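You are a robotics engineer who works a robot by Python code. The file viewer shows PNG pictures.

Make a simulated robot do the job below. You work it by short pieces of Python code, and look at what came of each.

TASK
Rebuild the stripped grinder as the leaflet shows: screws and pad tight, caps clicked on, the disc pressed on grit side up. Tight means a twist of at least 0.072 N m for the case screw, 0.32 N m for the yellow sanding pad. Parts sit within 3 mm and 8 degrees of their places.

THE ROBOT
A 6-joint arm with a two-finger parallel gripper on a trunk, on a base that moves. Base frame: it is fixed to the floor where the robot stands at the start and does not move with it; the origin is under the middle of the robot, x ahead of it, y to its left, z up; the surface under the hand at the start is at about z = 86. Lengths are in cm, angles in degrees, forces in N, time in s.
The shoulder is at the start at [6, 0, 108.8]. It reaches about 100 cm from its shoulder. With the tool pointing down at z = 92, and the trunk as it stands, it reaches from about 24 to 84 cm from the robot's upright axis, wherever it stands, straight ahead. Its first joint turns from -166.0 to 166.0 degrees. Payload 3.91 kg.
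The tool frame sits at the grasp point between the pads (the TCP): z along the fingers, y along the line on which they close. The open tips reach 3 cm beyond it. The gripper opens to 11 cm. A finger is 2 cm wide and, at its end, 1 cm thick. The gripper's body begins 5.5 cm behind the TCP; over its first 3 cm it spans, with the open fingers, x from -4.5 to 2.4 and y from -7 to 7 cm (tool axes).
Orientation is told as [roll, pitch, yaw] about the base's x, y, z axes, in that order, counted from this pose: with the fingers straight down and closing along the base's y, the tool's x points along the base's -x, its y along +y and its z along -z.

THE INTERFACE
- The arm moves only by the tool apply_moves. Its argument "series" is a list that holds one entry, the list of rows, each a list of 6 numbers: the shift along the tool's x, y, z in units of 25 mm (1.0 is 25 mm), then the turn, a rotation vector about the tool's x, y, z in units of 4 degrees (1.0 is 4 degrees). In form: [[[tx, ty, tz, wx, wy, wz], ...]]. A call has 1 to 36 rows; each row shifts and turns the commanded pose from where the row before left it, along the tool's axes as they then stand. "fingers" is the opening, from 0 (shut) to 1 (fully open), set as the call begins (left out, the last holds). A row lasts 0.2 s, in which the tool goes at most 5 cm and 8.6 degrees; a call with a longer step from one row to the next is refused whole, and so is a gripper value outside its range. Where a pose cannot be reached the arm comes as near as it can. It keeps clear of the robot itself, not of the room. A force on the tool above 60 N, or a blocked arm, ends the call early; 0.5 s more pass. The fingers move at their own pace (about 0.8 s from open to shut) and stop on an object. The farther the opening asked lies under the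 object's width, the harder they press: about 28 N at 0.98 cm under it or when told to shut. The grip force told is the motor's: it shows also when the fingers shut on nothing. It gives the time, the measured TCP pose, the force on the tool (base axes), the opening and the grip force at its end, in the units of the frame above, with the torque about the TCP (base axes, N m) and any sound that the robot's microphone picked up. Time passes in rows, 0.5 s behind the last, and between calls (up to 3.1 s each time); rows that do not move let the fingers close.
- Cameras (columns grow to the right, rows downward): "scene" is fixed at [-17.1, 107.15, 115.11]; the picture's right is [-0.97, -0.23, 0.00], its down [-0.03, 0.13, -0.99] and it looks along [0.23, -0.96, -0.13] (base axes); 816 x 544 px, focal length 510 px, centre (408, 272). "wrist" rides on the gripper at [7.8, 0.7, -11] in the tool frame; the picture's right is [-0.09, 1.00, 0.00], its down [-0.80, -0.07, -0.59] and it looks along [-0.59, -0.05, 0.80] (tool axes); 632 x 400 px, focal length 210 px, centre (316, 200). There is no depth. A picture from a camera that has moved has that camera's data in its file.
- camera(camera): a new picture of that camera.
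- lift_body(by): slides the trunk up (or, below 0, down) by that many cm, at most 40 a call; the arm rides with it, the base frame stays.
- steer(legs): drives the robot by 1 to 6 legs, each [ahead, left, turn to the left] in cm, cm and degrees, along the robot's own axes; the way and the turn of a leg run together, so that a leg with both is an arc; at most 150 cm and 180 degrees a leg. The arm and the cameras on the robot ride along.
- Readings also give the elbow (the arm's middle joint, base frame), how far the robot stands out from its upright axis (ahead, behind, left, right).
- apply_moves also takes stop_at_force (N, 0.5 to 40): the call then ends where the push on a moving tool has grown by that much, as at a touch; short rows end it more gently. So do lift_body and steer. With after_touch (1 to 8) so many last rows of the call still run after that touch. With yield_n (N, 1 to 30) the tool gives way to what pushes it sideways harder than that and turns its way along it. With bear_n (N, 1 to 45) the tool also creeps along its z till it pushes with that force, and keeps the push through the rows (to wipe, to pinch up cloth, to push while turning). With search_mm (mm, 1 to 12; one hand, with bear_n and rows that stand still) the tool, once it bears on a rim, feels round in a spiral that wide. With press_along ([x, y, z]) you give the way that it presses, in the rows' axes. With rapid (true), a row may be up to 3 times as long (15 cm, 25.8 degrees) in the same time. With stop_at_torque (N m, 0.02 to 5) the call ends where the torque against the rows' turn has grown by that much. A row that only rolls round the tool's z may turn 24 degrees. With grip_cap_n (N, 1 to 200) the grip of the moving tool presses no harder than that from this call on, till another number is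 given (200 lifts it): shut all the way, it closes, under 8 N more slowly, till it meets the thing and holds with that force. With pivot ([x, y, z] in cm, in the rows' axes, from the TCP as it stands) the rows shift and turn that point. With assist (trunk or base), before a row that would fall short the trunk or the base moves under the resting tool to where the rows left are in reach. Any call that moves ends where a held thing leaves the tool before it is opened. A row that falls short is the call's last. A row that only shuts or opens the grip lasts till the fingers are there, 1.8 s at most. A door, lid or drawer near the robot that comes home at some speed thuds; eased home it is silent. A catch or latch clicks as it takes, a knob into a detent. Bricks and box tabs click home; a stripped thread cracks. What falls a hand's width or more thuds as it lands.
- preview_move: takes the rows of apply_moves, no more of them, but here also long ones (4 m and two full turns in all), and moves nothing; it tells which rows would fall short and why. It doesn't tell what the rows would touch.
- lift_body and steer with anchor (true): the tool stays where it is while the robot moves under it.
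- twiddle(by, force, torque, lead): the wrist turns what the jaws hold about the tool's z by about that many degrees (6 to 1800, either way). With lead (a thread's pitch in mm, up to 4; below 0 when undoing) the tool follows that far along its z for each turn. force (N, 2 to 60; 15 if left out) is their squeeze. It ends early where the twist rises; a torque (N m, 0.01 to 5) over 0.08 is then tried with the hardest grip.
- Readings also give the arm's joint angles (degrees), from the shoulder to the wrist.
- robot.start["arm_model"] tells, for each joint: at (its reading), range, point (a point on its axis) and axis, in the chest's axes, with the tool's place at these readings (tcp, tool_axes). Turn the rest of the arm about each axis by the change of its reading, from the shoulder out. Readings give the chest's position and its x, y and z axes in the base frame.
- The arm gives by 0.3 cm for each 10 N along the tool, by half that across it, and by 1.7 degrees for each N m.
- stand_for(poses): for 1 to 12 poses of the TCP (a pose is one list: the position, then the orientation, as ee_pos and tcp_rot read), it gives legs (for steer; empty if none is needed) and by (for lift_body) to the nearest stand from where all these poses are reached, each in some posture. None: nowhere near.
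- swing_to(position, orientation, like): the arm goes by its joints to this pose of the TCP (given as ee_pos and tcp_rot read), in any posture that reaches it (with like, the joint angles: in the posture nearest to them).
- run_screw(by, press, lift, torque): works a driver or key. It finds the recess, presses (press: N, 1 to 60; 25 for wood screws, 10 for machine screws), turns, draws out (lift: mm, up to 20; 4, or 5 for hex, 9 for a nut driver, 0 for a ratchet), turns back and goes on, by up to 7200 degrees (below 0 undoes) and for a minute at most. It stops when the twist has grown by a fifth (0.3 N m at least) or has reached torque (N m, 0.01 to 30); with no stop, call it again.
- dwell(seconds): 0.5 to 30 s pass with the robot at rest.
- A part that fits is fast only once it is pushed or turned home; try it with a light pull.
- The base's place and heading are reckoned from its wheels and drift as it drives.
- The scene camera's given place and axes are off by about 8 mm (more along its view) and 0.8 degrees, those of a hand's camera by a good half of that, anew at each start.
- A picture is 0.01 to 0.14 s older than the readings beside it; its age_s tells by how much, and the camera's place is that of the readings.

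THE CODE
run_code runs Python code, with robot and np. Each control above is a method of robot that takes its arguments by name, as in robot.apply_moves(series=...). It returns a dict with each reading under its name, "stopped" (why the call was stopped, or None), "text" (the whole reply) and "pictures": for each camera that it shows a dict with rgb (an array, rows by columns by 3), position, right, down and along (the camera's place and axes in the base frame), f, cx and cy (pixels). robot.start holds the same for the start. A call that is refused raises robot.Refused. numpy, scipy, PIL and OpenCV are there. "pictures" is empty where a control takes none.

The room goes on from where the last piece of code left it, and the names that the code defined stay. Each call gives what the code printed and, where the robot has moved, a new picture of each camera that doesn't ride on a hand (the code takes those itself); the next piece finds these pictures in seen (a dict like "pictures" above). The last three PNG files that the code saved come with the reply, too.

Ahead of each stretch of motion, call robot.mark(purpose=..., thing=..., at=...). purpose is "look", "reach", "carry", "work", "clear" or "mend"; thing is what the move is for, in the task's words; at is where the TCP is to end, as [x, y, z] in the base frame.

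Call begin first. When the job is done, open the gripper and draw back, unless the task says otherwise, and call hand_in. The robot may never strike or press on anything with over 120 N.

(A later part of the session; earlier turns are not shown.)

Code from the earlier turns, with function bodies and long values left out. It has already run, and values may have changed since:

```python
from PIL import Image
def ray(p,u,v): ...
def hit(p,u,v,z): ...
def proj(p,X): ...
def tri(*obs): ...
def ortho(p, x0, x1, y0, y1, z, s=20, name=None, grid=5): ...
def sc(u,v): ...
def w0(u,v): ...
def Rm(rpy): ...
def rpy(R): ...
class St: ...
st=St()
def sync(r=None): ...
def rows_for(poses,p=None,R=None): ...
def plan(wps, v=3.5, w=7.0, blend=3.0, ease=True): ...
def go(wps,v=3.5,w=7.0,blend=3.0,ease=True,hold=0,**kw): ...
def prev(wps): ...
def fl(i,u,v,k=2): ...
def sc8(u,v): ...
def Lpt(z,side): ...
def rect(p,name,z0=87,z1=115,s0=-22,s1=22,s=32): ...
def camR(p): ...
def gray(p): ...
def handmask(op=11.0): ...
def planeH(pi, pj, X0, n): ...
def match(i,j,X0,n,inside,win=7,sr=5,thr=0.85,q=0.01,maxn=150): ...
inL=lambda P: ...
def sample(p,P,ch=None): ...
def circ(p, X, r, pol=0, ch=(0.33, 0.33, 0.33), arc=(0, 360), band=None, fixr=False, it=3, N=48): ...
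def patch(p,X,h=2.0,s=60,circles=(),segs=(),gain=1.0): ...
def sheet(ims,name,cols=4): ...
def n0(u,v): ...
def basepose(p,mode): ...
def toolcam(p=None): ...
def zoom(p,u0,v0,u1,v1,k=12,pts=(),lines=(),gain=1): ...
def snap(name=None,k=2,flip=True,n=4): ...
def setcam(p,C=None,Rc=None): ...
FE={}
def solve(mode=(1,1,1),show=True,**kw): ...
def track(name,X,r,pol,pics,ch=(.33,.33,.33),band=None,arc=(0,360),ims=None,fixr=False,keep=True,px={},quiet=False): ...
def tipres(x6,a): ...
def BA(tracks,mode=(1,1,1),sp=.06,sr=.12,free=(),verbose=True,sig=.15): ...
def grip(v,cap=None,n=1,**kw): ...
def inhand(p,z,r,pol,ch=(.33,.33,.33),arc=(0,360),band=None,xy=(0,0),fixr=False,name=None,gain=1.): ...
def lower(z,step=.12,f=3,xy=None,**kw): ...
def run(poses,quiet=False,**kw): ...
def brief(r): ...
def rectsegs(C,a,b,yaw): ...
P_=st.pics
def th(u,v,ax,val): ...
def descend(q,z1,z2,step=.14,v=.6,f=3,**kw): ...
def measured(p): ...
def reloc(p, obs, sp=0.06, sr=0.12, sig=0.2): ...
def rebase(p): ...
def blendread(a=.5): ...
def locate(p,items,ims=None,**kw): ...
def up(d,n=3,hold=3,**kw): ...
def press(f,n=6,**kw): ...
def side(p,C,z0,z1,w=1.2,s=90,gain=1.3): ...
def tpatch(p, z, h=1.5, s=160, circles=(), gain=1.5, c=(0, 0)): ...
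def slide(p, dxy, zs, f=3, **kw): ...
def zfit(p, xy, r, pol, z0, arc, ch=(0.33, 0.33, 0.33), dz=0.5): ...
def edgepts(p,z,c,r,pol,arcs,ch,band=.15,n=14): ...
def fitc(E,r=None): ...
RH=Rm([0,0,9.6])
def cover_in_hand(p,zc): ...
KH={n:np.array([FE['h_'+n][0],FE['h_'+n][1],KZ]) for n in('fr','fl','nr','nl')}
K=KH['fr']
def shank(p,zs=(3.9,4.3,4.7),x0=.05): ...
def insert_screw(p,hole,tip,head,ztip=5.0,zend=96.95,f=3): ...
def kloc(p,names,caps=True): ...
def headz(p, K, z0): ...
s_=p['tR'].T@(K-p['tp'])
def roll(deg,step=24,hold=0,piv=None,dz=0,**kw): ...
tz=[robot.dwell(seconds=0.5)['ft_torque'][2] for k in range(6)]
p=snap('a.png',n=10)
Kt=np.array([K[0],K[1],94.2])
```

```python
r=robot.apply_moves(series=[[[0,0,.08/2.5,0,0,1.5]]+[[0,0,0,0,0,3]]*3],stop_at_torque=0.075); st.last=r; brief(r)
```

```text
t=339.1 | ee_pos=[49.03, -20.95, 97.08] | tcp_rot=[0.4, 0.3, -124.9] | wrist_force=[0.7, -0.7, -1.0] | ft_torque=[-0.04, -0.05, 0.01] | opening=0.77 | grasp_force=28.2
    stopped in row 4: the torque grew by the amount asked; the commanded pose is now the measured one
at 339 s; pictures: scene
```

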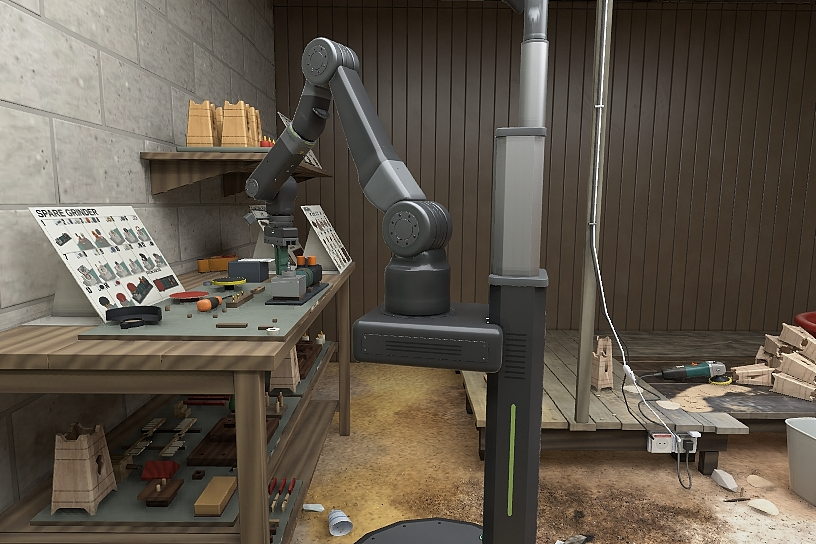

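```python
r=robot.apply_moves(series=[[[0.]*6]+[[0,0,0,0,0,-6]]*5+[[0,0,.06/2.5,0,0,-2.5]]],fingers=0.115); st.last=r; brief(r)
r=grip(0)
r=robot.apply_moves(series=[[[0,0,0,0,0,a/4] for a in(6,12,18,24,24,24,16,8)]],stop_at_torque=0.11); st.last=r; brief(r)
```

```text
t=341.3 | ee_pos=[49.0, -21.0, 97.07] | tcp_rot=[-0.5, -0.6, 5.2] | wrist_force=[-0.9, 1.1, 0.5] | ft_torque=[0.01, 0.03, 0.01] | opening=1.23 | grasp_force=0.1
t=341.8 | ee_pos=[48.99, -20.96, 97.0] | tcp_rot=[-0.3, -0.5, 5.3] | wrist_force=[-0.3, 0.0, 0.4] | ft_torque=[-0.03, 0.04, 0.0] | opening=0.8 | grasp_force=27.7
    mean force: [-0.04, -0.07, 0.0]
t=344.1 | ee_pos=[49.04, -20.92, 97.06] | tcp_rot=[0.7, 0.2, -126.5] | wrist_force=[0.7, 0.1, 2.7] | ft_torque=[0.0, 0.01, 0.11] | opening=0.76 | grasp_force=28.0
at 344 s; pictures: scene
```

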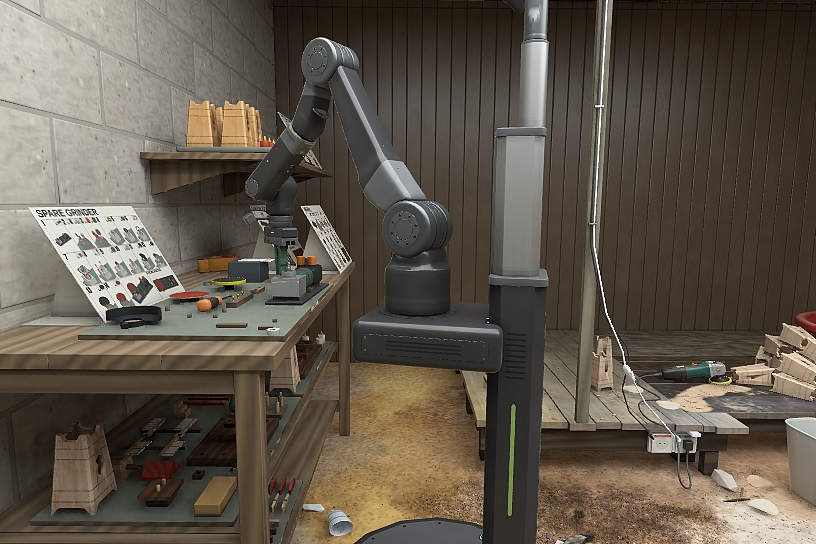

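```python
rs=[robot.dwell(seconds=0.5) for k in range(8)]; tz=[x['ft_torque'][2] for x in rs]; print(tz,np.mean(tz)); print([x['mean force'] for x in rs][:3]); print(rs[-1]['text'])
```

```text
[0.03, 0.06, 0.02, 0.02, 0.02, 0.05, 0.03, 0.03] 0.0325
[[0.86, -0.5, 2.59], [1.29, -0.49, 2.27], [0.88, -0.8, 2.67]]
t: 348.1
ee_pos: [49.14, -20.86, 97.01]
tcp_rot: [0.6, 0.2, -127.0]
wrist_force: [2.2, -0.2, 1.9]
mean force: [1.13, -0.41, 2.79]
ft_torque: [0.02, -0.02, 0.03]
opening: 0.76
grasp_force: 27.7
joint angles: [18.1, 39.4, 0.0, 92.0, 0.0, 48.0, 108.9]
elbow: [27.84, -7.02, 145.27]
trunk travel left (down, up): [-50.3, 3.7]
robot x, y, heading: [-0.02, -0.1, -0.0]
stands out: [56.7, 28.0, 28.0, 28.0]
chest position: [0.08, -0.01, 108.79]
chest axes: [[1.0, 0.0, -0.0011], [0.0, 1.0, 0.0006], [0.0011, -0.0006, 1.0]]
at 348 s; pictures: scene
```

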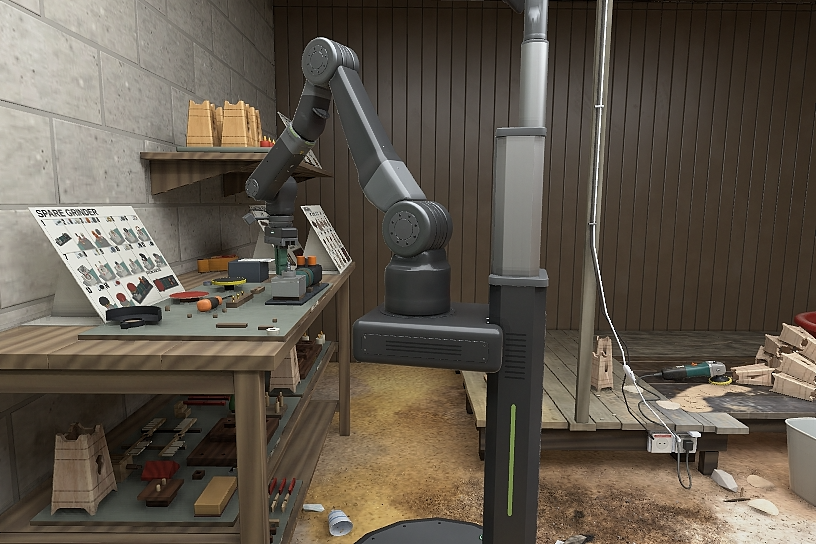

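```python
sync(); p=snap(); p['cp'],p['cR']=measured(p); setcam(p)
kloc(p,('fl',)); s_=p['tR'].T@(K-p['tp']); print('hole in tool',s_)
rebase(p)
r=grip(0.11)
Kc=K+[-.01,.03,0]
ps=plan([([Kc[0],Kc[1],97.6],[0,0,-105]),([Kc[0],Kc[1],97.6],[0,0,-20])],v=.3,w=8.4,blend=0)
run(ps[:4],quiet=True); run(ps[4:],fingers=0.045)
p=snap(); p['cp'],p['cR']=measured(p); setcam(p)
kloc(p,('fl','nl','nr'),caps=False); s_=p['tR'].T@(Kc-p['tp']); print('hole in tool',s_)
Image.fromarray(tpatch(p,3.2,h=1.6,s=150,gain=2)).save('c.png')
```

```text
pic 74
  Kfl [-0.129 -0.114  0.   ] 0.273 0.005
reloc [ 49.048 -20.882  97.021] [   0.649    0.187 -126.727] shift [ 0.092  0.099 -0.031  0.005 -0.018 -0.034] res [ 0.  -0.9]
hole in tool [-0.101  0.058  3.161]
t=348.9 | ee_pos=[49.11, -20.91, 96.97] | tcp_rot=[0.4, 0.1, -127.1] | wrist_force=[-1.5, 0.2, 0.3] | ft_torque=[0.03, -0.01, -0.04] | opening=1.24 | grasp_force=0.4
    mean force: [0.14, -0.19, 1.58]
t=352.8 | ee_pos=[49.1, -21.04, 97.69] | tcp_rot=[-0.1, 0.3, -20.2] | wrist_force=[-0.6, -0.5, 0.5] | ft_torque=[0.01, -0.01, -0.02] | opening=0.53 | grasp_force=0.1
    cmd [ 49.059 -20.98   97.6  ] [  0.   0. -20.]
pic 75
  Kfl [ 0.035 -0.074  0.   ] 0.284 0.005
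  Knl [-0.019 -0.094  0.   ] 0.287 0.002
  Knr [ 0.011 -0.139  0.   ] 0.289 0.005
reloc [ 48.983 -20.979  97.667] [ -0.115   0.247 -20.269] shift [-0.     0.091 -0.065  0.01  -0.014 -0.049] res [-0.4 -0.4  0.3  0.5  0.6 -0.6]
hole in tool [-0.088  0.032  3.806]
at 353 s; pictures: scene, c.png
```

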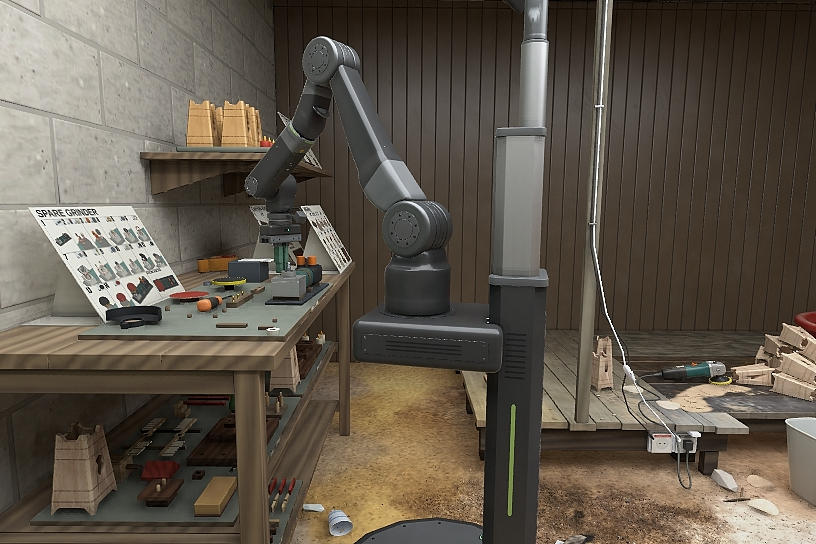

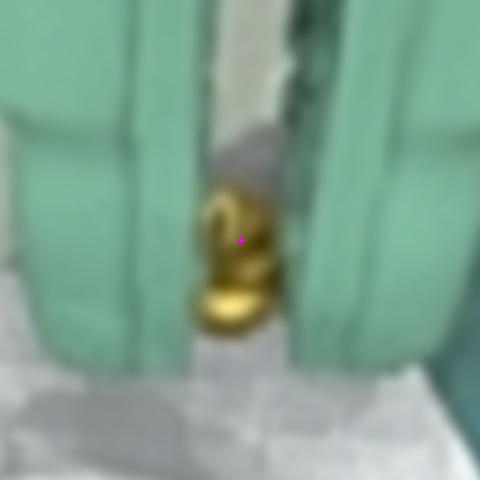

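```python
r=robot.apply_moves(series=[[[-.07/2.5,.03/2.5,.3/2.5,0,0,0]]+[[0.]*6]*7],bear_n=35); st.last=r; brief(r)
```

```text
t=354.7 | ee_pos=[49.08, -20.98, 97.33] | tcp_rot=[-0.2, -0.1, -20.2] | wrist_force=[-3.5, 2.1, 32.8] | ft_torque=[0.12, 0.07, 0.01] | opening=0.53 | grasp_force=0.0
    mean force: [-3.1, 0.18, 32.02]
at 355 s; pictures: scene
```

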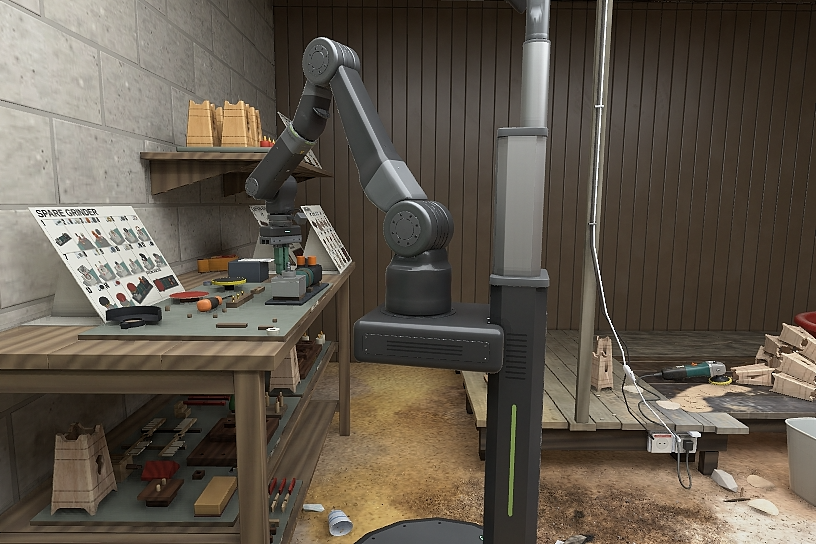

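```python
import inspect
print(st.last['text'])
print(st.p, rpy(st.R))
```

```text
t: 354.7
ee_pos: [49.08, -20.98, 97.33]
tcp_rot: [-0.2, -0.1, -20.2]
wrist_force: [-3.5, 2.1, 32.8]
mean force: [-3.1, 0.18, 32.02]
ft_torque: [0.12, 0.07, 0.01]
opening: 0.53
grasp_force: 0.0
joint angles: [18.2, 39.6, 0.0, 91.2, -0.2, 49.1, 2.2]
elbow: [28.2, -7.31, 145.07]
joints allow a turn about the tool's z of: [170.0, -170.0]
trunk travel left (down, up): [-50.3, 3.7]
robot x, y, heading: [-0.02, -0.1, -0.0]
stands out: [56.5, 28.0, 28.0, 28.0]
chest position: [-0.04, -0.2, 108.82]
chest axes: [[1.0, 0.0, 0.0012], [0.0, 1.0, -0.0003], [-0.0012, 0.0003, 1.0]]
[ 49.059 -20.98   97.6  ] [  0.   0. -20.]
at 355 s; pictures: none, as the robot has not moved
```

```python
robot.mark(purpose='work',thing='case screw',at=[49.08,-20.98,97.3])
rows=[[0,0,0,0,0,d/4] for d in (3,6,8,8,8,8,8,8,6)]
r=robot.apply_moves(series=[rows],bear_n=35,stop_at_torque=0.10); st.last=r; brief(r)
```

```text
t=357.8 | ee_pos=[49.21, -21.19, 97.39] | tcp_rot=[0.1, -0.4, -83.0] | wrist_force=[-0.8, -2.5, 34.2] | ft_torque=[-0.03, 0.07, 0.06] | opening=0.53 | grasp_force=1.8
at 358 s; pictures: scene
```

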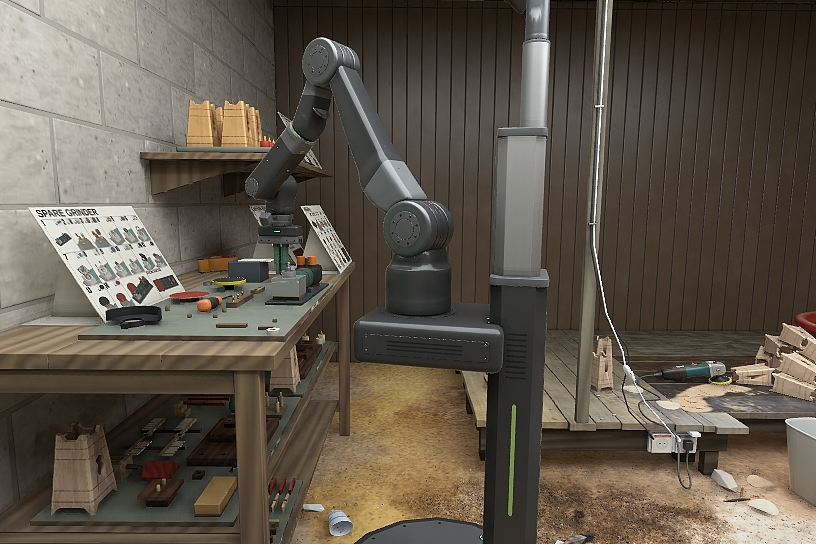

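```python
T=[]
for i in range(12):
    r=robot.camera(camera='wrist'); T.append(r.get('ft_torque'))
print(T, r.keys())
for i,p in enumerate(P_):
    X=np.array([61.5,-8,88.5]); u,v=proj(p,X)
    if 0<u<632 and 0<v<400 and (X-p['position'])@p['along']>0: print(i,np.round(p['position'],1),round(u),round(v),round(np.linalg.norm(X-p['position']),1))
```

```text
[None, None, None, None, None, None, None, None, None, None, None, None] dict_keys(['stopped', 'text', 'taken', 'pictures'])
0 [ 38.5  21.3 124.9] 189 194 52.0
1 [ 43.7  -7.3 123.5] 298 141 39.3
5 [ 43.7 -33.8 118.2] 459 190 43.2
17 [ 41.2   4.4 106.1] 200 242 29.6
18 [ 41.5   4.6 101.4] 181 272 27.0
19 [ 43.3 -37.3 112.8] 503 213 42.2
20 [ 43.3 -37.4 109.5] 521 228 40.5
21 [ 43.2 -37.4 109.3] 521 230 40.4
22 [ 56.1   4.2 106.3] 162 114 22.2
23 [ 39.9 -37.9 112.6] 495 231 44.1
24 [ 39.8 -37.9 110.3] 505 242 42.9
25 [ 39.9 -38.2 109.3] 507 244 42.6
26 [ 52.5   2.9 106.6] 396 185 23.0
27 [ 52.5   3.  101.4] 416 221 19.2
31 [ 52.1  15.9 104.8] 374 277 30.4
32 [ 52.   15.8 100.4] 384 310 28.3
33 [ 52.   15.8 100.4] 384 311 28.3
34 [ 45.1 -11.4 112.5] 513 14 29.2
35 [ 45.2 -11.5 110. ] 537 8 27.2
36 [ 45.3 -11.4 109.9] 538 6 27.1
38 [ 45.1 -11.4 106.3] 584 0 24.4
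39 [ 69.3  11.7 104.7] 237 249 26.7
40 [ 69.2  11.5 101.3] 227 275 24.5
41 [ 45.1 -11.6 113.1] 507 12 29.8
42 [ 45.1 -11.5 112.1] 515 12 29.0
43 [ 45.  -11.6 110.8] 528 9 28.0
44 [ 45.2 -11.7 110.8] 526 8 27.9
48 [ 37.5  10.6 104.9] 159 265 34.5
49 [ 37.3  10.6 101.2] 138 295 33.1
50 [ 37.3  10.7 101.3] 137 295 33.2
51 [ 38.6 -19.2 107.7] 384 255 31.9
52 [ 38.6 -19.2 106.6] 386 262 31.2
53 [ 38.6 -19.3 106.7] 387 261 31.4
54 [ 38.6 -19.1 106.6] 386 262 31.2
55 [ 41.7 -25.6 112.6] 426 215 35.8
58 [ 38.5 -19.2 113.2] 375 228 35.6
59 [ 38.5 -19.1 110.7] 379 240 33.8
60 [ 38.5 -19.3 108. ] 384 254 32.2
61 [ 38.4 -19.2 107.3] 385 258 31.8
62 [ 38.4 -19.2 107.3] 385 258 31.8
63 [ 38.4 -19.2 112.5] 376 232 35.2
64 [ 51.6 -19.5 104.5] 435 191 22.0
65 [ 51.6 -19.5 102.5] 445 204 20.7
66 [ 51.6 -19.4 102.5] 444 203 20.6
67 [ 41.9 -21.6 109.8] 403 229 32.0
68 [ 41.8 -21.6 108. ] 407 238 30.9
72 [ 43.2 -16.5 107.2] 501 160 27.5
75 [ 42.5 -17.9 107.9] 473 191 28.9
at 358 s; pictures: none, as the robot has not moved
```

```python
a=ortho(P_[1],50,72,-24,8,88.2,s=30,name='a.png')
Image.fromarray(P_[26]['rgb']).resize((1264,800),Image.BICUBIC).save('b.png')
Image.fromarray(P_[64]['rgb']).resize((1264,800),Image.BICUBIC).save('c.png')
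print(P_[26]['rot'],P_[64]['rot'])
```

```text
[  0.2   0.  -80.5] [0.  0.1 9.4]
at 358 s; pictures: a.png, b.png, c.png
```

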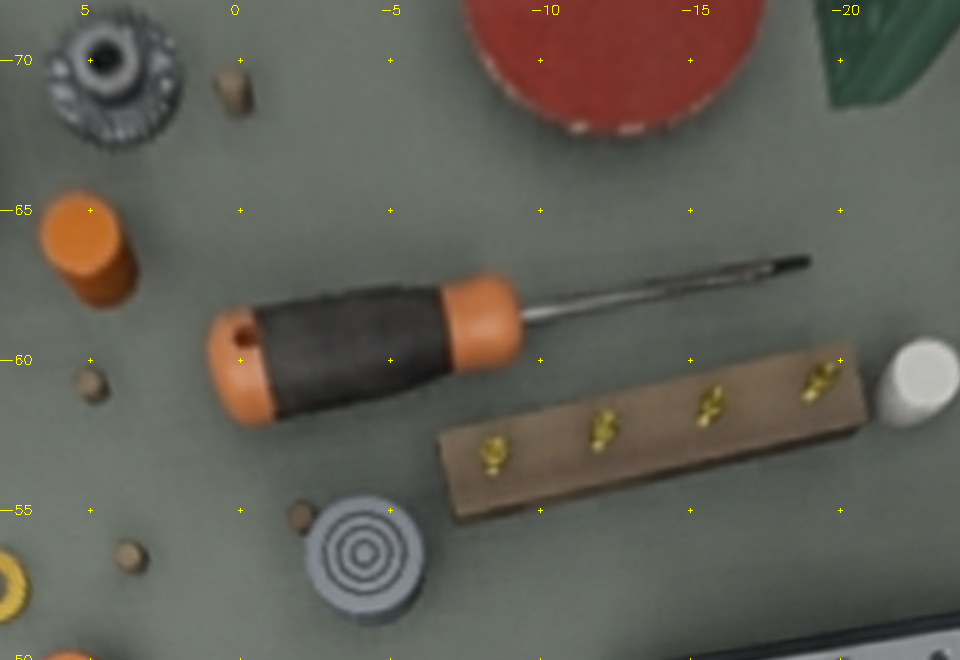

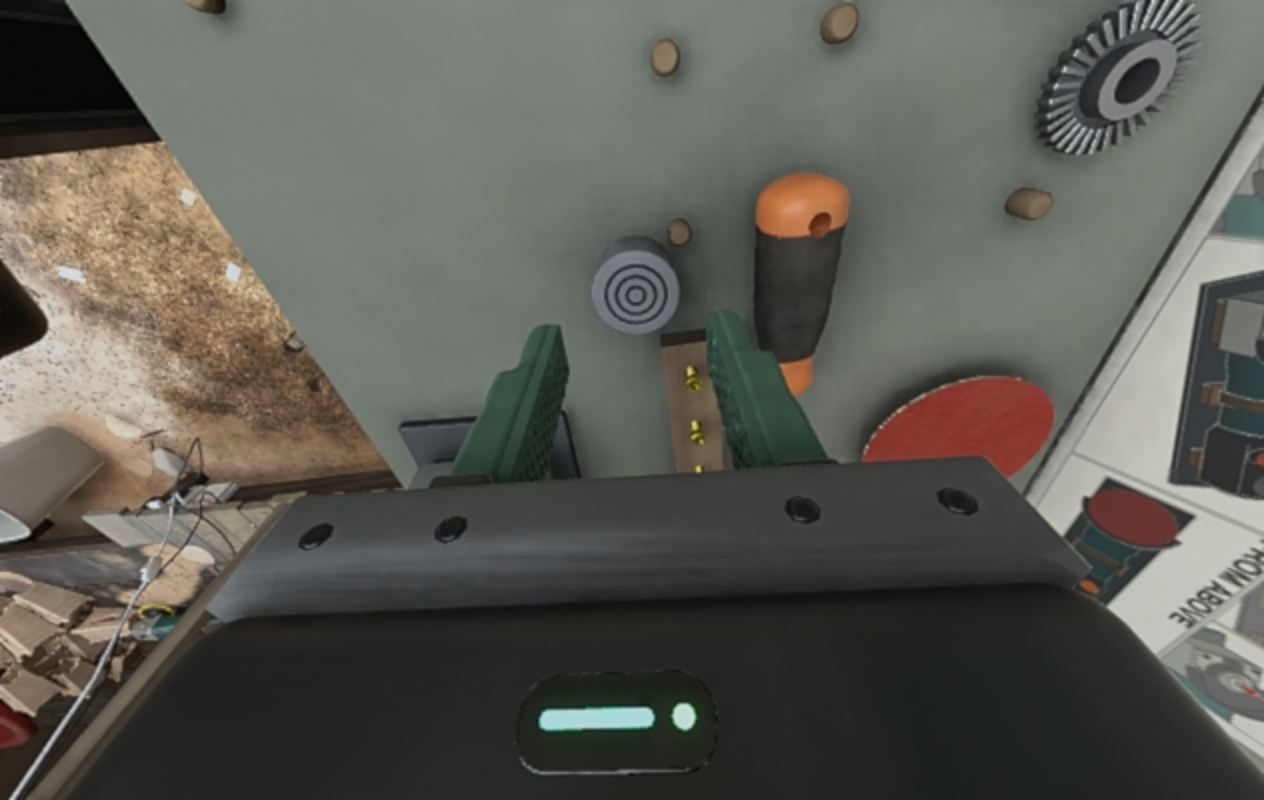

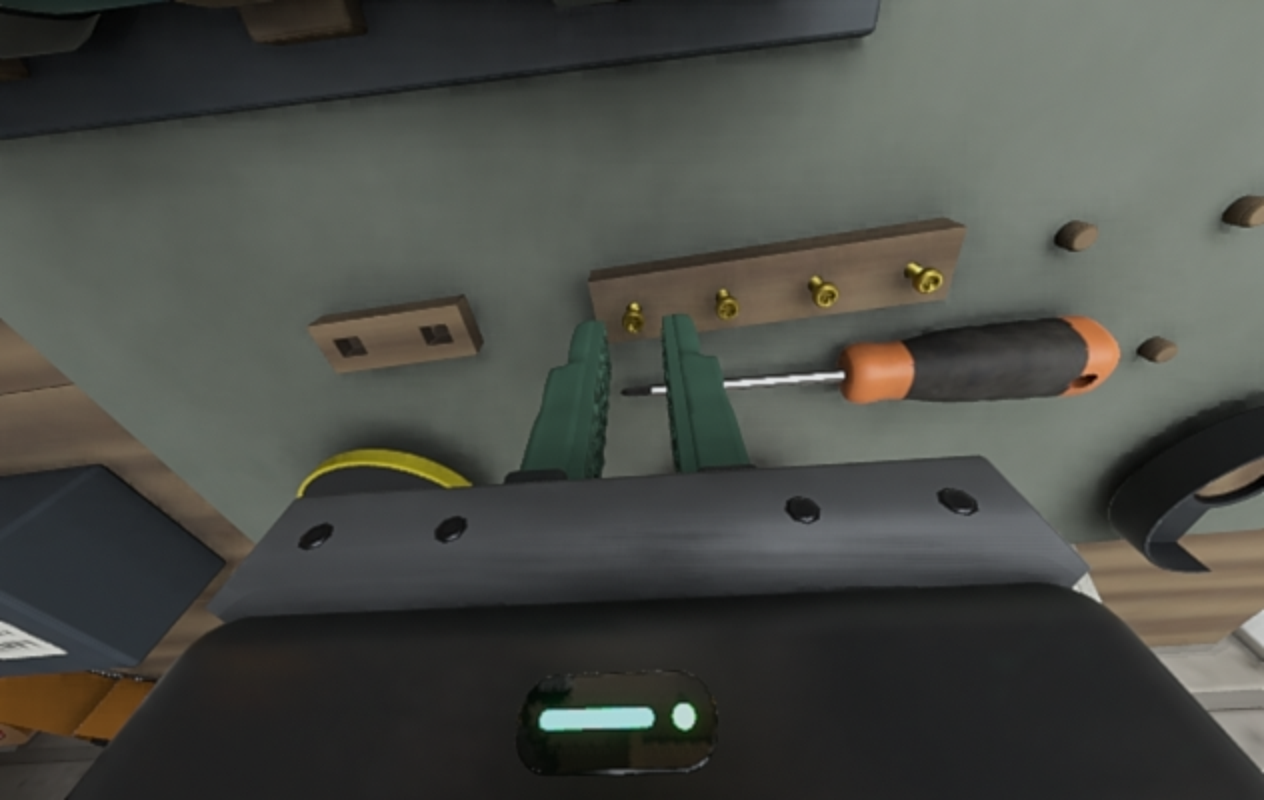

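```python
sync(); st.p[2]-=1.5
S=np.array([57.99,-15.46])
robot.mark(purpose='reach',thing='case screw',at=[S[0],S[1],92.32])
R0=st.R.copy()
go([([st.p[0],st.p[1],99.6],R0),([54,-18,100.2],[0,0,-25]),([S[0],S[1],97.5],RH),([S[0],S[1],94.3],RH)],v=2.5,w=8,blend=1.5,fingers=.17)
p=snap('a.png')
print([k for k in FE])
```

```text
t=362.9 | ee_pos=[57.91, -15.43, 94.29] | tcp_rot=[0.4, 0.2, 9.7] | wrist_force=[-0.3, 0.3, 0.2] | ft_torque=[-0.02, -0.04, -0.04] | opening=1.89 | grasp_force=0.0
    cmd [ 57.99 -15.46  94.3 ] [ 0.385  0.148 92.6  ]
pic 76
['h_fl', 'h_fr', 'h_nl', 'h_nr', 'washer', 'cap1', 'cap2', 'vent', 'filt', 'c_nl', 'c_nr', 'c_fl', 'pad', 'oring', 'sp', 's4', 's3', 'hold_f', 'hold_n', 'sock', 'gear', 'boss', 'capF', 'capN', 'ventT', 'k_nl', 'k_nr', 'k_fl', 'Kfr', 'Kfl', 'Knr', 'Knl']
at 363 s; pictures: scene, a.png
```

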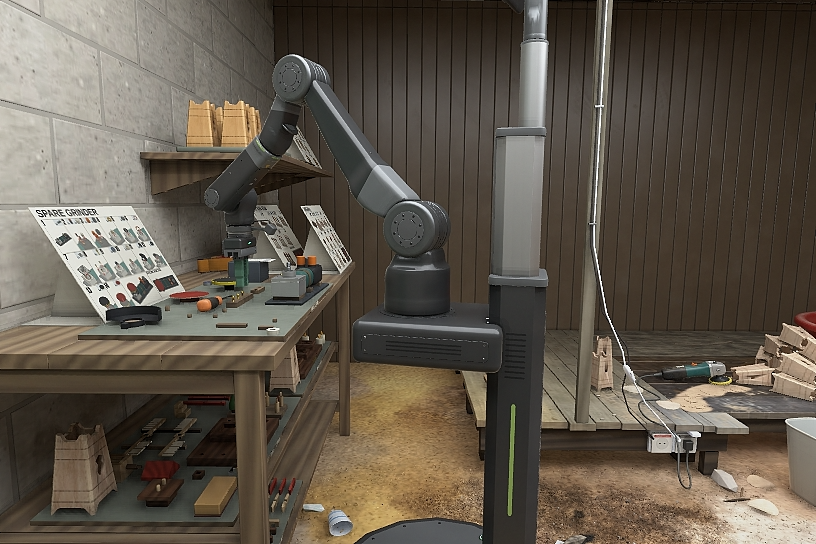

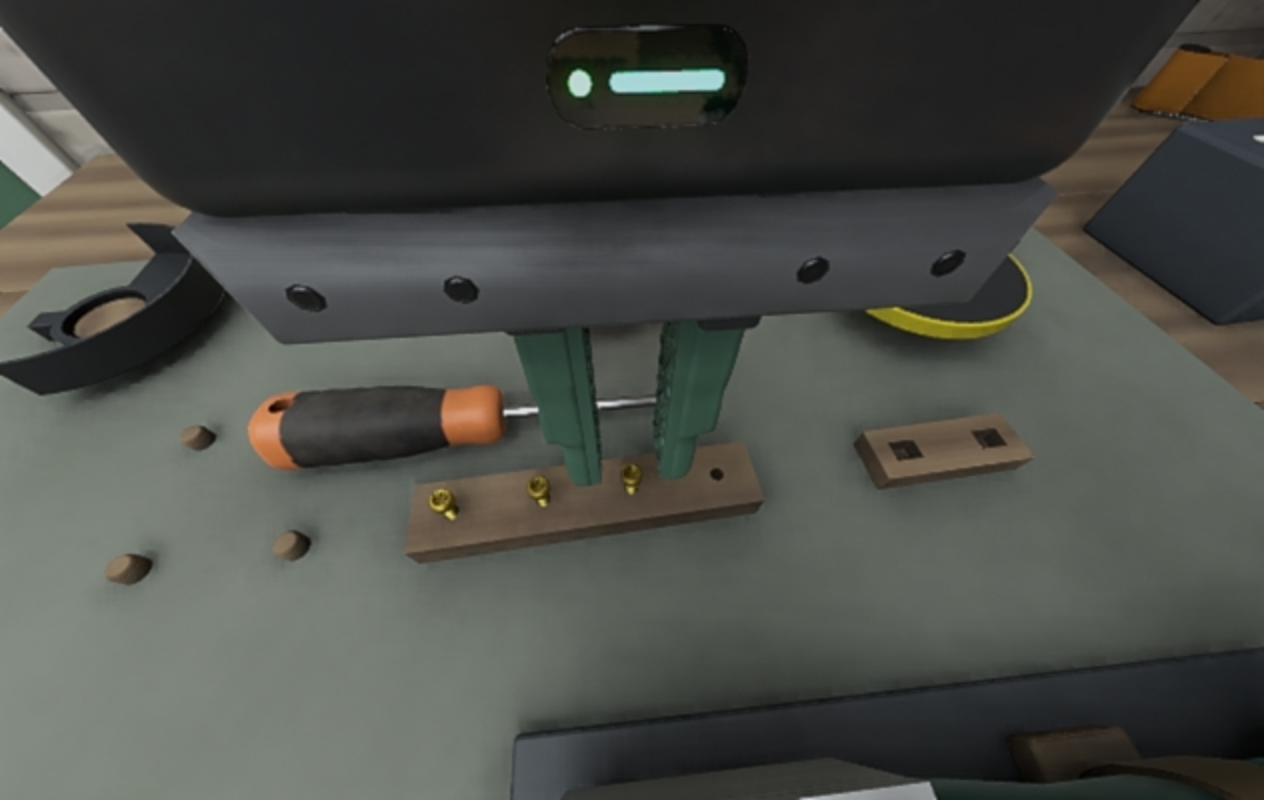

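```python
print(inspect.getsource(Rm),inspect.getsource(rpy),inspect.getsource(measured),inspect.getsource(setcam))
R0=np.diag([-1.,1.,-1.])
print(rpy(RH),rpy(st.R),Rm([0,0,9.6])-RH)
setcam(p); print(p['tp'],rpy(p['tR']))
o=inhand(p,p['tp'][2]-89.72,.27,1,ch=(.5,.5,0),band=.12)
Image.fromarray(tpatch(p,p['tp'][2]-89.72,circles=[(o,.425)])).save('a.png')
```

```text
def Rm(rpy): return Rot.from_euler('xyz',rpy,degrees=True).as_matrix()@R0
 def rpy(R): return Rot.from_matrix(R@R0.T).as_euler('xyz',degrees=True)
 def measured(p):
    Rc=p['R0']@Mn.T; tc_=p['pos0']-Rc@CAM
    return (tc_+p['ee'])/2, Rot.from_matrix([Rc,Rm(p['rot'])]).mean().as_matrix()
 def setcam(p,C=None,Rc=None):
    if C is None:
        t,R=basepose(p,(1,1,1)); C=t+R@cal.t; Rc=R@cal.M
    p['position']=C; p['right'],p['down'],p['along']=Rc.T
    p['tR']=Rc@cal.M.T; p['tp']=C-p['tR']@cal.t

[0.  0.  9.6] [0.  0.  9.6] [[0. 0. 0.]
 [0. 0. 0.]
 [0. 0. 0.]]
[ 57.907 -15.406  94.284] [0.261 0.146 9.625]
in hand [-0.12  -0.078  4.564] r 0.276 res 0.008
at 363 s; pictures: a.png
```

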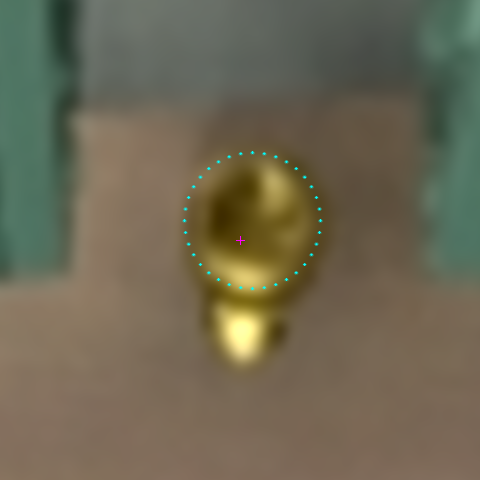

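```python
r=slide(p,(-.12,-.10),[93.7,93.0,92.5,92.32,92.32],f=4)
r=grip(0)
H=KH['nl']
robot.mark(purpose='carry',thing='case screw',at=[H[0],H[1],97.1])
q=st.p.copy()
run([(q+[0,0,d],st.R) for d in (.3,.9,1.8)]+plan_after if False else [(q+[0,0,d],st.R) for d in ()],quiet=True) if False else None
go([([q[0],q[1],96.5],RH),([54,-14.5,101.2],RH),([H[0]+1,H[1]+.5,101.2],RH),([H[0],H[1],99.6],RH)],v=2.2,blend=1.5)
p=snap('a.png')
```

```text
t=364.2 | ee_pos=[58.01, -15.31, 92.39] | tcp_rot=[0.4, 0.4, 9.6] | wrist_force=[-0.3, 0.8, -0.1] | ft_torque=[0.0, 0.01, 0.02] | opening=1.89 | grasp_force=0.0
    cmd [ 58.042 -15.484  92.32 ] [0.261 0.146 9.625]
t=365.0 | ee_pos=[58.16, -15.44, 92.35] | tcp_rot=[0.3, 0.5, 9.6] | wrist_force=[-0.9, -0.1, 1.7] | ft_torque=[0.03, 0.0, 0.0] | opening=0.8 | grasp_force=28.2
    mean force: [-0.14, -0.19, -0.24]
t=368.0 | ee_pos=[42.45, -16.2, 99.6] | tcp_rot=[0.4, 0.3, 9.6] | wrist_force=[0.2, -0.1, 0.8] | ft_torque=[0.0, 0.0, -0.03] | opening=0.8 | grasp_force=27.9
    cmd [ 42.385 -16.268  99.6  ] [0.  0.  9.6]
pic 77
at 368 s; pictures: scene, a.png
```

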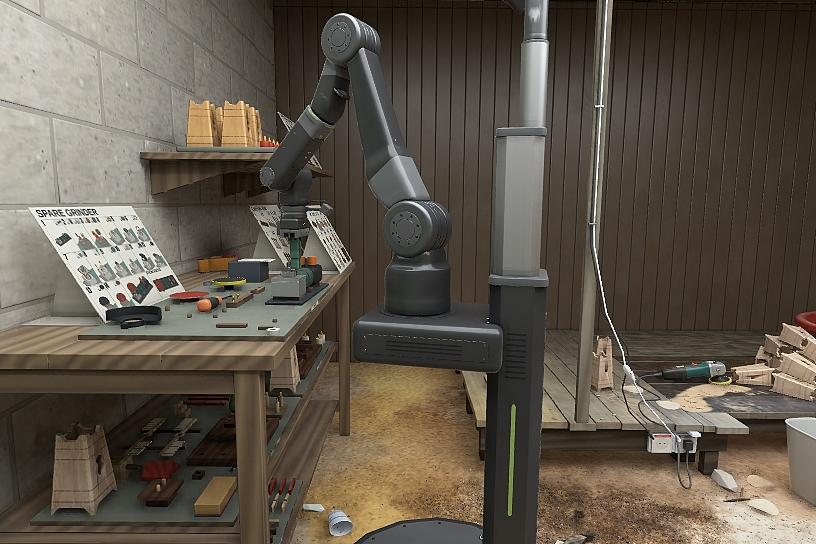

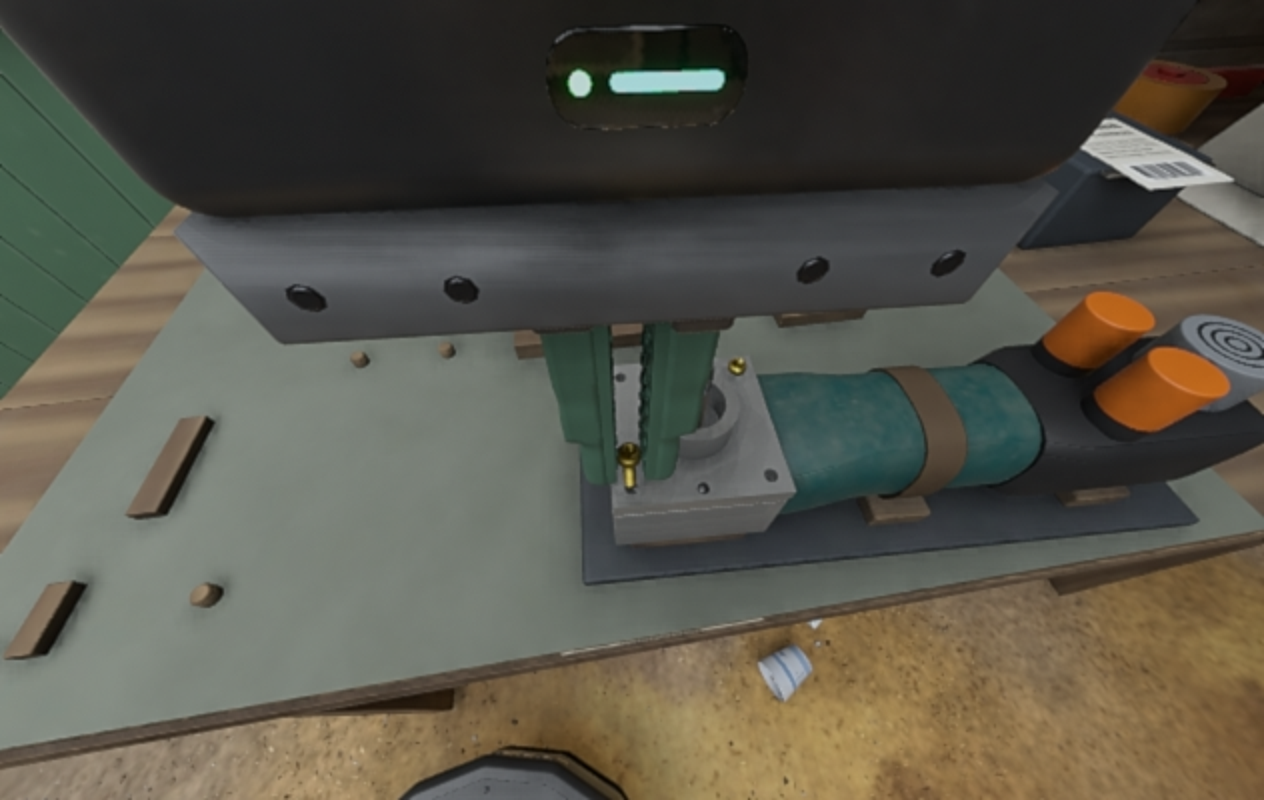

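```python
kloc(p,('fl','nr'))
hole=p['tR'].T@(FE['Knl']-p['tp']); print('hole',hole)
hd=inhand(p,2.6,.27,1,ch=(.5,.5,0),band=.12)
shank(p)
sheet([tpatch(p,2.6,circles=[(hd,.425)]),tpatch(p,5.0,circles=[(np.array([hd[0],hd[1],5.0]),.25)]),tpatch(p,hole[2],circles=[(hole,.277)])],'a.png',cols=3)
```

```text
Kfl [ 0.13  -0.118  0.   ] 0.259 0.012
  Knr [ 0.127 -0.154  0.   ] 0.284 0.005
  capN [ 0.097 -0.148  0.   ] 1.257 0.017
reloc [ 42.329 -16.176  99.605] [0.302 0.286 9.586] shift [-0.092  0.119 -0.022 -0.036  0.027  0.011] res [ 0.2 -0.4  1.  -0.7 -0.3  0.4]
hole [-0.043 -0.096  5.744]
in hand [-0.083  0.013  2.6  ] r 0.288 res 0.006
  shank y at z 3.9 -0.017
  shank y at z 4.3 -0.024
  shank y at z 4.7 -0.04
at 368 s; pictures: a.png
```

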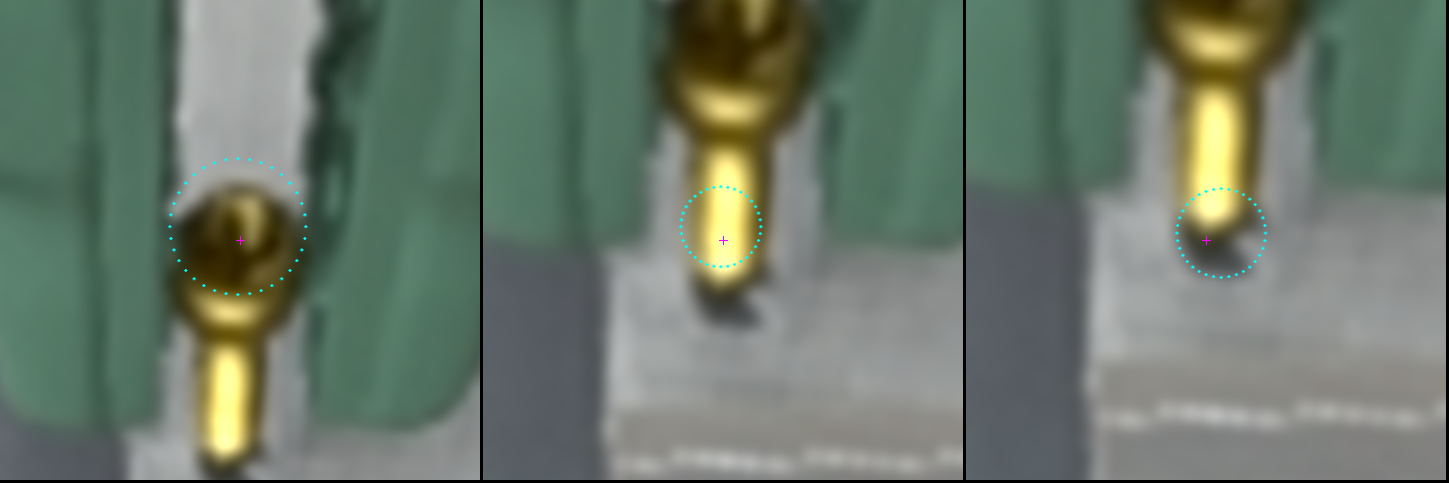

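```python
r=insert_screw(p,hole[:2],(.09,-.045),(.06,0.0),zend=97.05)
p=snap('a.png')
```

```text
t=372.2 | ee_pos=[42.41, -16.24, 97.14] | tcp_rot=[-0.2, -0.2, 9.6] | wrist_force=[0.9, -1.4, -1.1] | ft_torque=[-0.02, -0.04, 0.0] | opening=0.8 | grasp_force=28.8
    stopped in row 19: the force on the tool changed by as much as was asked; the commanded pose now lies on the row's line, as far along as the tool got
    cmd [ 42.447 -16.253  97.14 ] [0.302 0.286 9.586]
pic 78
at 372 s; pictures: scene, a.png
```

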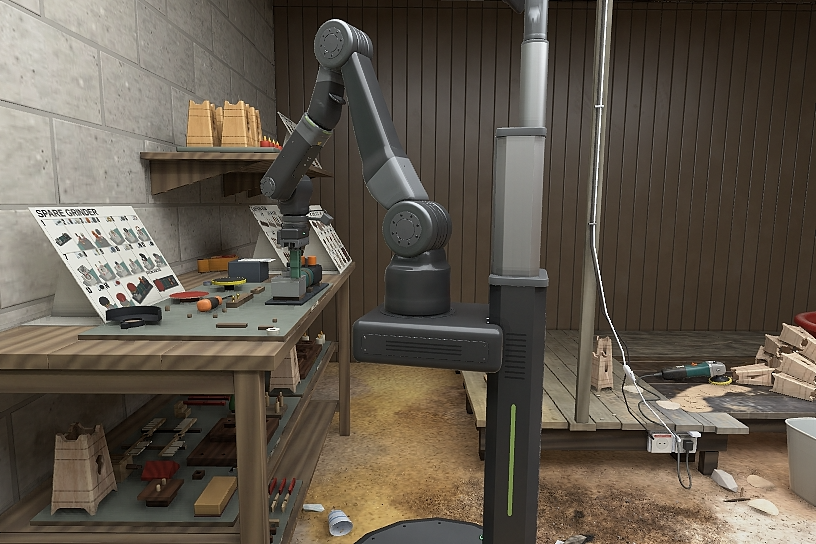

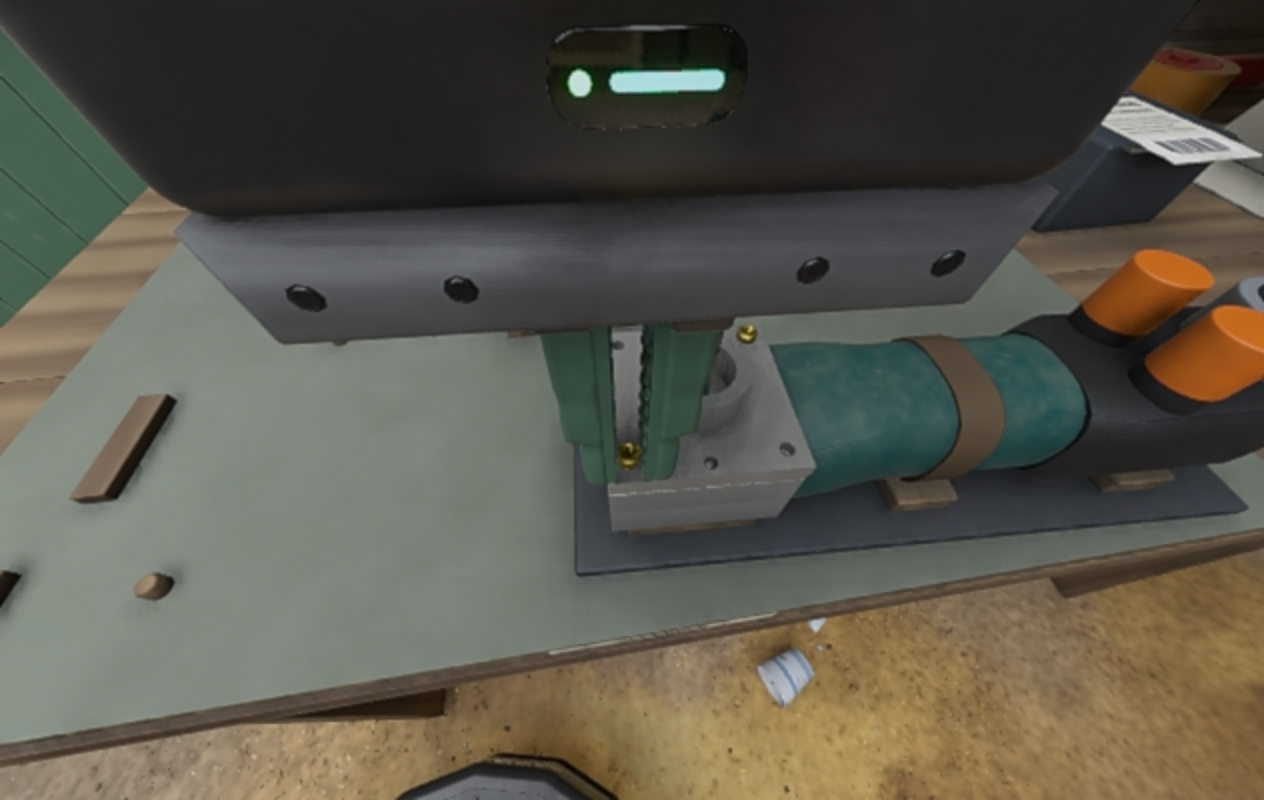

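```python
robot.mark(purpose='work',thing='case screw',at=[42.4,-16.25,97.0])
r=robot.twiddle(by=1700,force=15,torque=0.1,lead=0.4); st.last=r; print(r['text']); sync()
p=snap('a.png')
```

```text
t: 437.8
ee_pos: [42.52, -16.29, 97.12]
tcp_rot: [0.1, 0.1, -161.6]
wrist_force: [0.3, -0.5, 0.5]
mean force: [-0.69, 0.23, -0.33]
ft_torque: [-0.03, -0.01, -0.01]
opening: 1.6
grasp_force: 0.1
joint angles: [14.7, 32.5, 0.0, 105.5, 0.0, 41.8, 147.1]
elbow: [24.35, -4.81, 147.74]
trunk travel left (down, up): [-50.3, 3.7]
robot x, y, heading: [-0.02, -0.1, -0.0]
stands out: [52.6, 28.0, 28.0, 28.0]
chest position: [0.08, -0.02, 108.84]
chest axes: [[1.0, 0.0, -0.0008], [0.0, 1.0, 0.0005], [0.0008, -0.0005, 1.0]]
fingers rolled: 1250.0
strokes: 8
pic 79
at 438 s; pictures: scene, a.png
```

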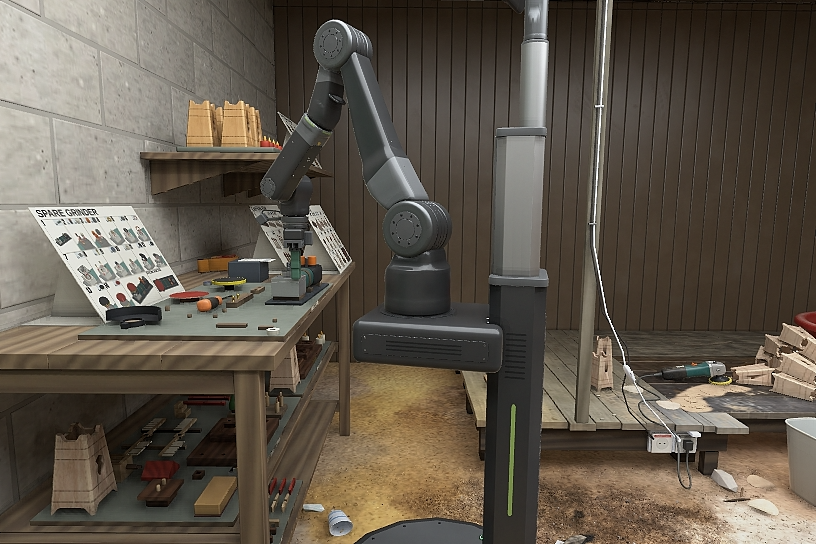

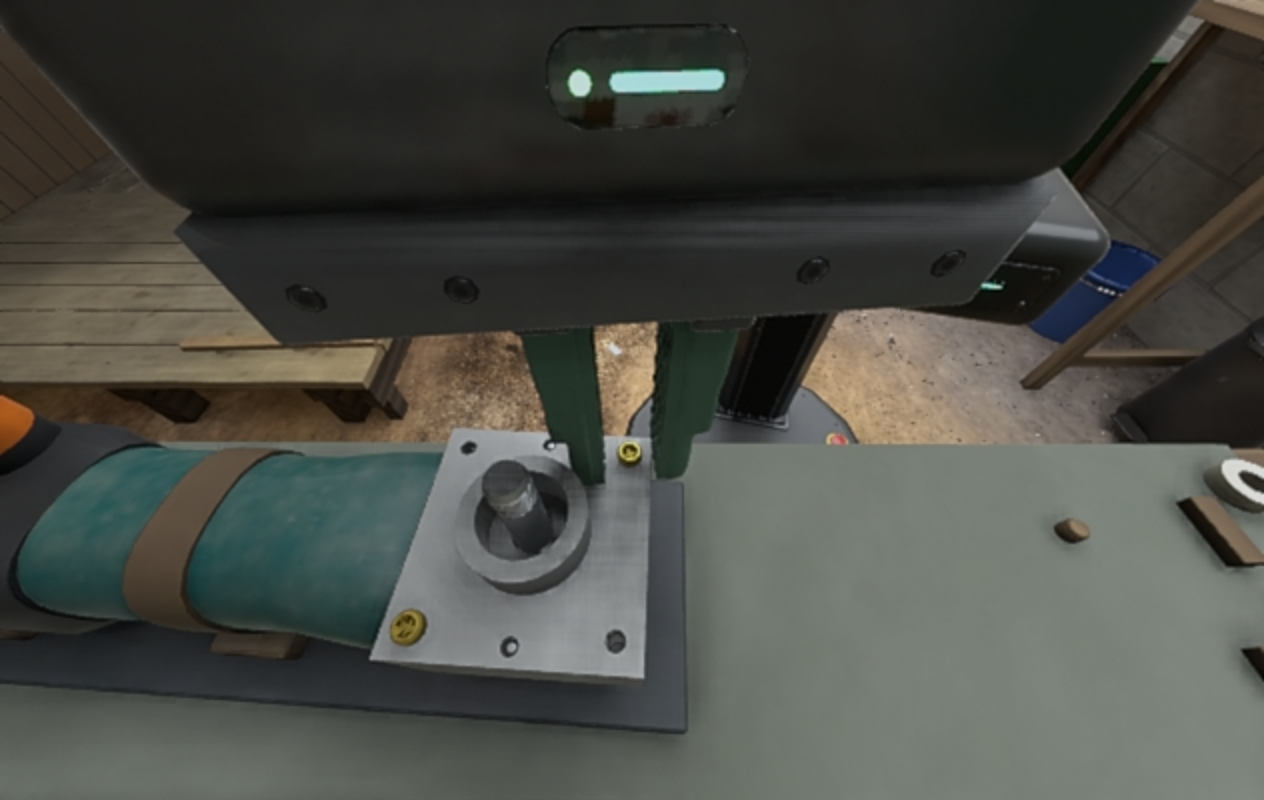

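```python
kloc(p,('fl','nr'),caps=False)
for n in('nl','fr'): 
    K=KH[n]; headz(p,K,94.25)
    print(p['tR'].T@(K-p['tp']))
sheet([patch(p,np.r_[KH[n][:2],94.21],h=1.2,s=200,circles=[(np.r_[KH[n][:2],94.21],.425),(KH[n],.425)],gain=1.3) for n in('nl','fr')],'a.png',cols=2)
```

```text
Kfl [ 0.022 -0.085  0.   ] 0.286 0.005
  Knr [ 0.005 -0.163  0.   ] 0.268 0.008
reloc [ 42.423 -16.207  97.039] [   0.046    0.099 -161.71 ] shift [-0.014  0.094 -0.056  0.037  0.006 -0.02 ] res [ 0.3 -0.  -1.1 -0.2]
head top [ 42.366 -16.191  94.323] r 0.263
[-0.061  0.043  3.179]
head top [ 49.05  -21.009  94.122] r 0.274
[4.798 6.644 3.192]
at 438 s; pictures: a.png
```

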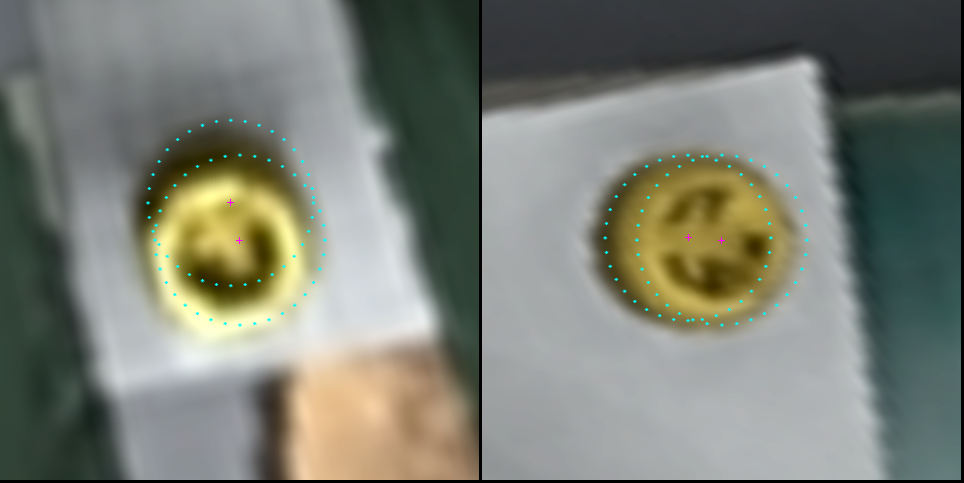

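```python
r=robot.twiddle(by=720,force=15,torque=0.1,lead=0.4); st.last=r; print(r['text']); sync()
p=snap('a.png')
```

```text
t: 492.9
ee_pos: [42.38, -16.21, 97.21]
tcp_rot: [0.0, -0.1, -162.3]
wrist_force: [-0.4, -0.2, 0.3]
mean force: [0.48, -0.36, -0.29]
ft_torque: [0.0, -0.03, 0.03]
opening: 1.56
grasp_force: 0.0
joint angles: [14.6, 32.4, 0.0, 105.4, -0.1, 42.2, 147.9]
elbow: [24.01, -4.84, 147.63]
trunk travel left (down, up): [-50.3, 3.7]
robot x, y, heading: [-0.02, -0.1, -0.0]
stands out: [52.6, 28.0, 28.0, 28.0]
chest position: [0.07, -0.02, 108.84]
chest axes: [[1.0, 0.0, -0.0009], [0.0, 1.0, 0.0004], [0.0009, -0.0004, 1.0]]
fingers rolled: 720.0
strokes: 6
pic 80
at 493 s; pictures: scene, a.png
```

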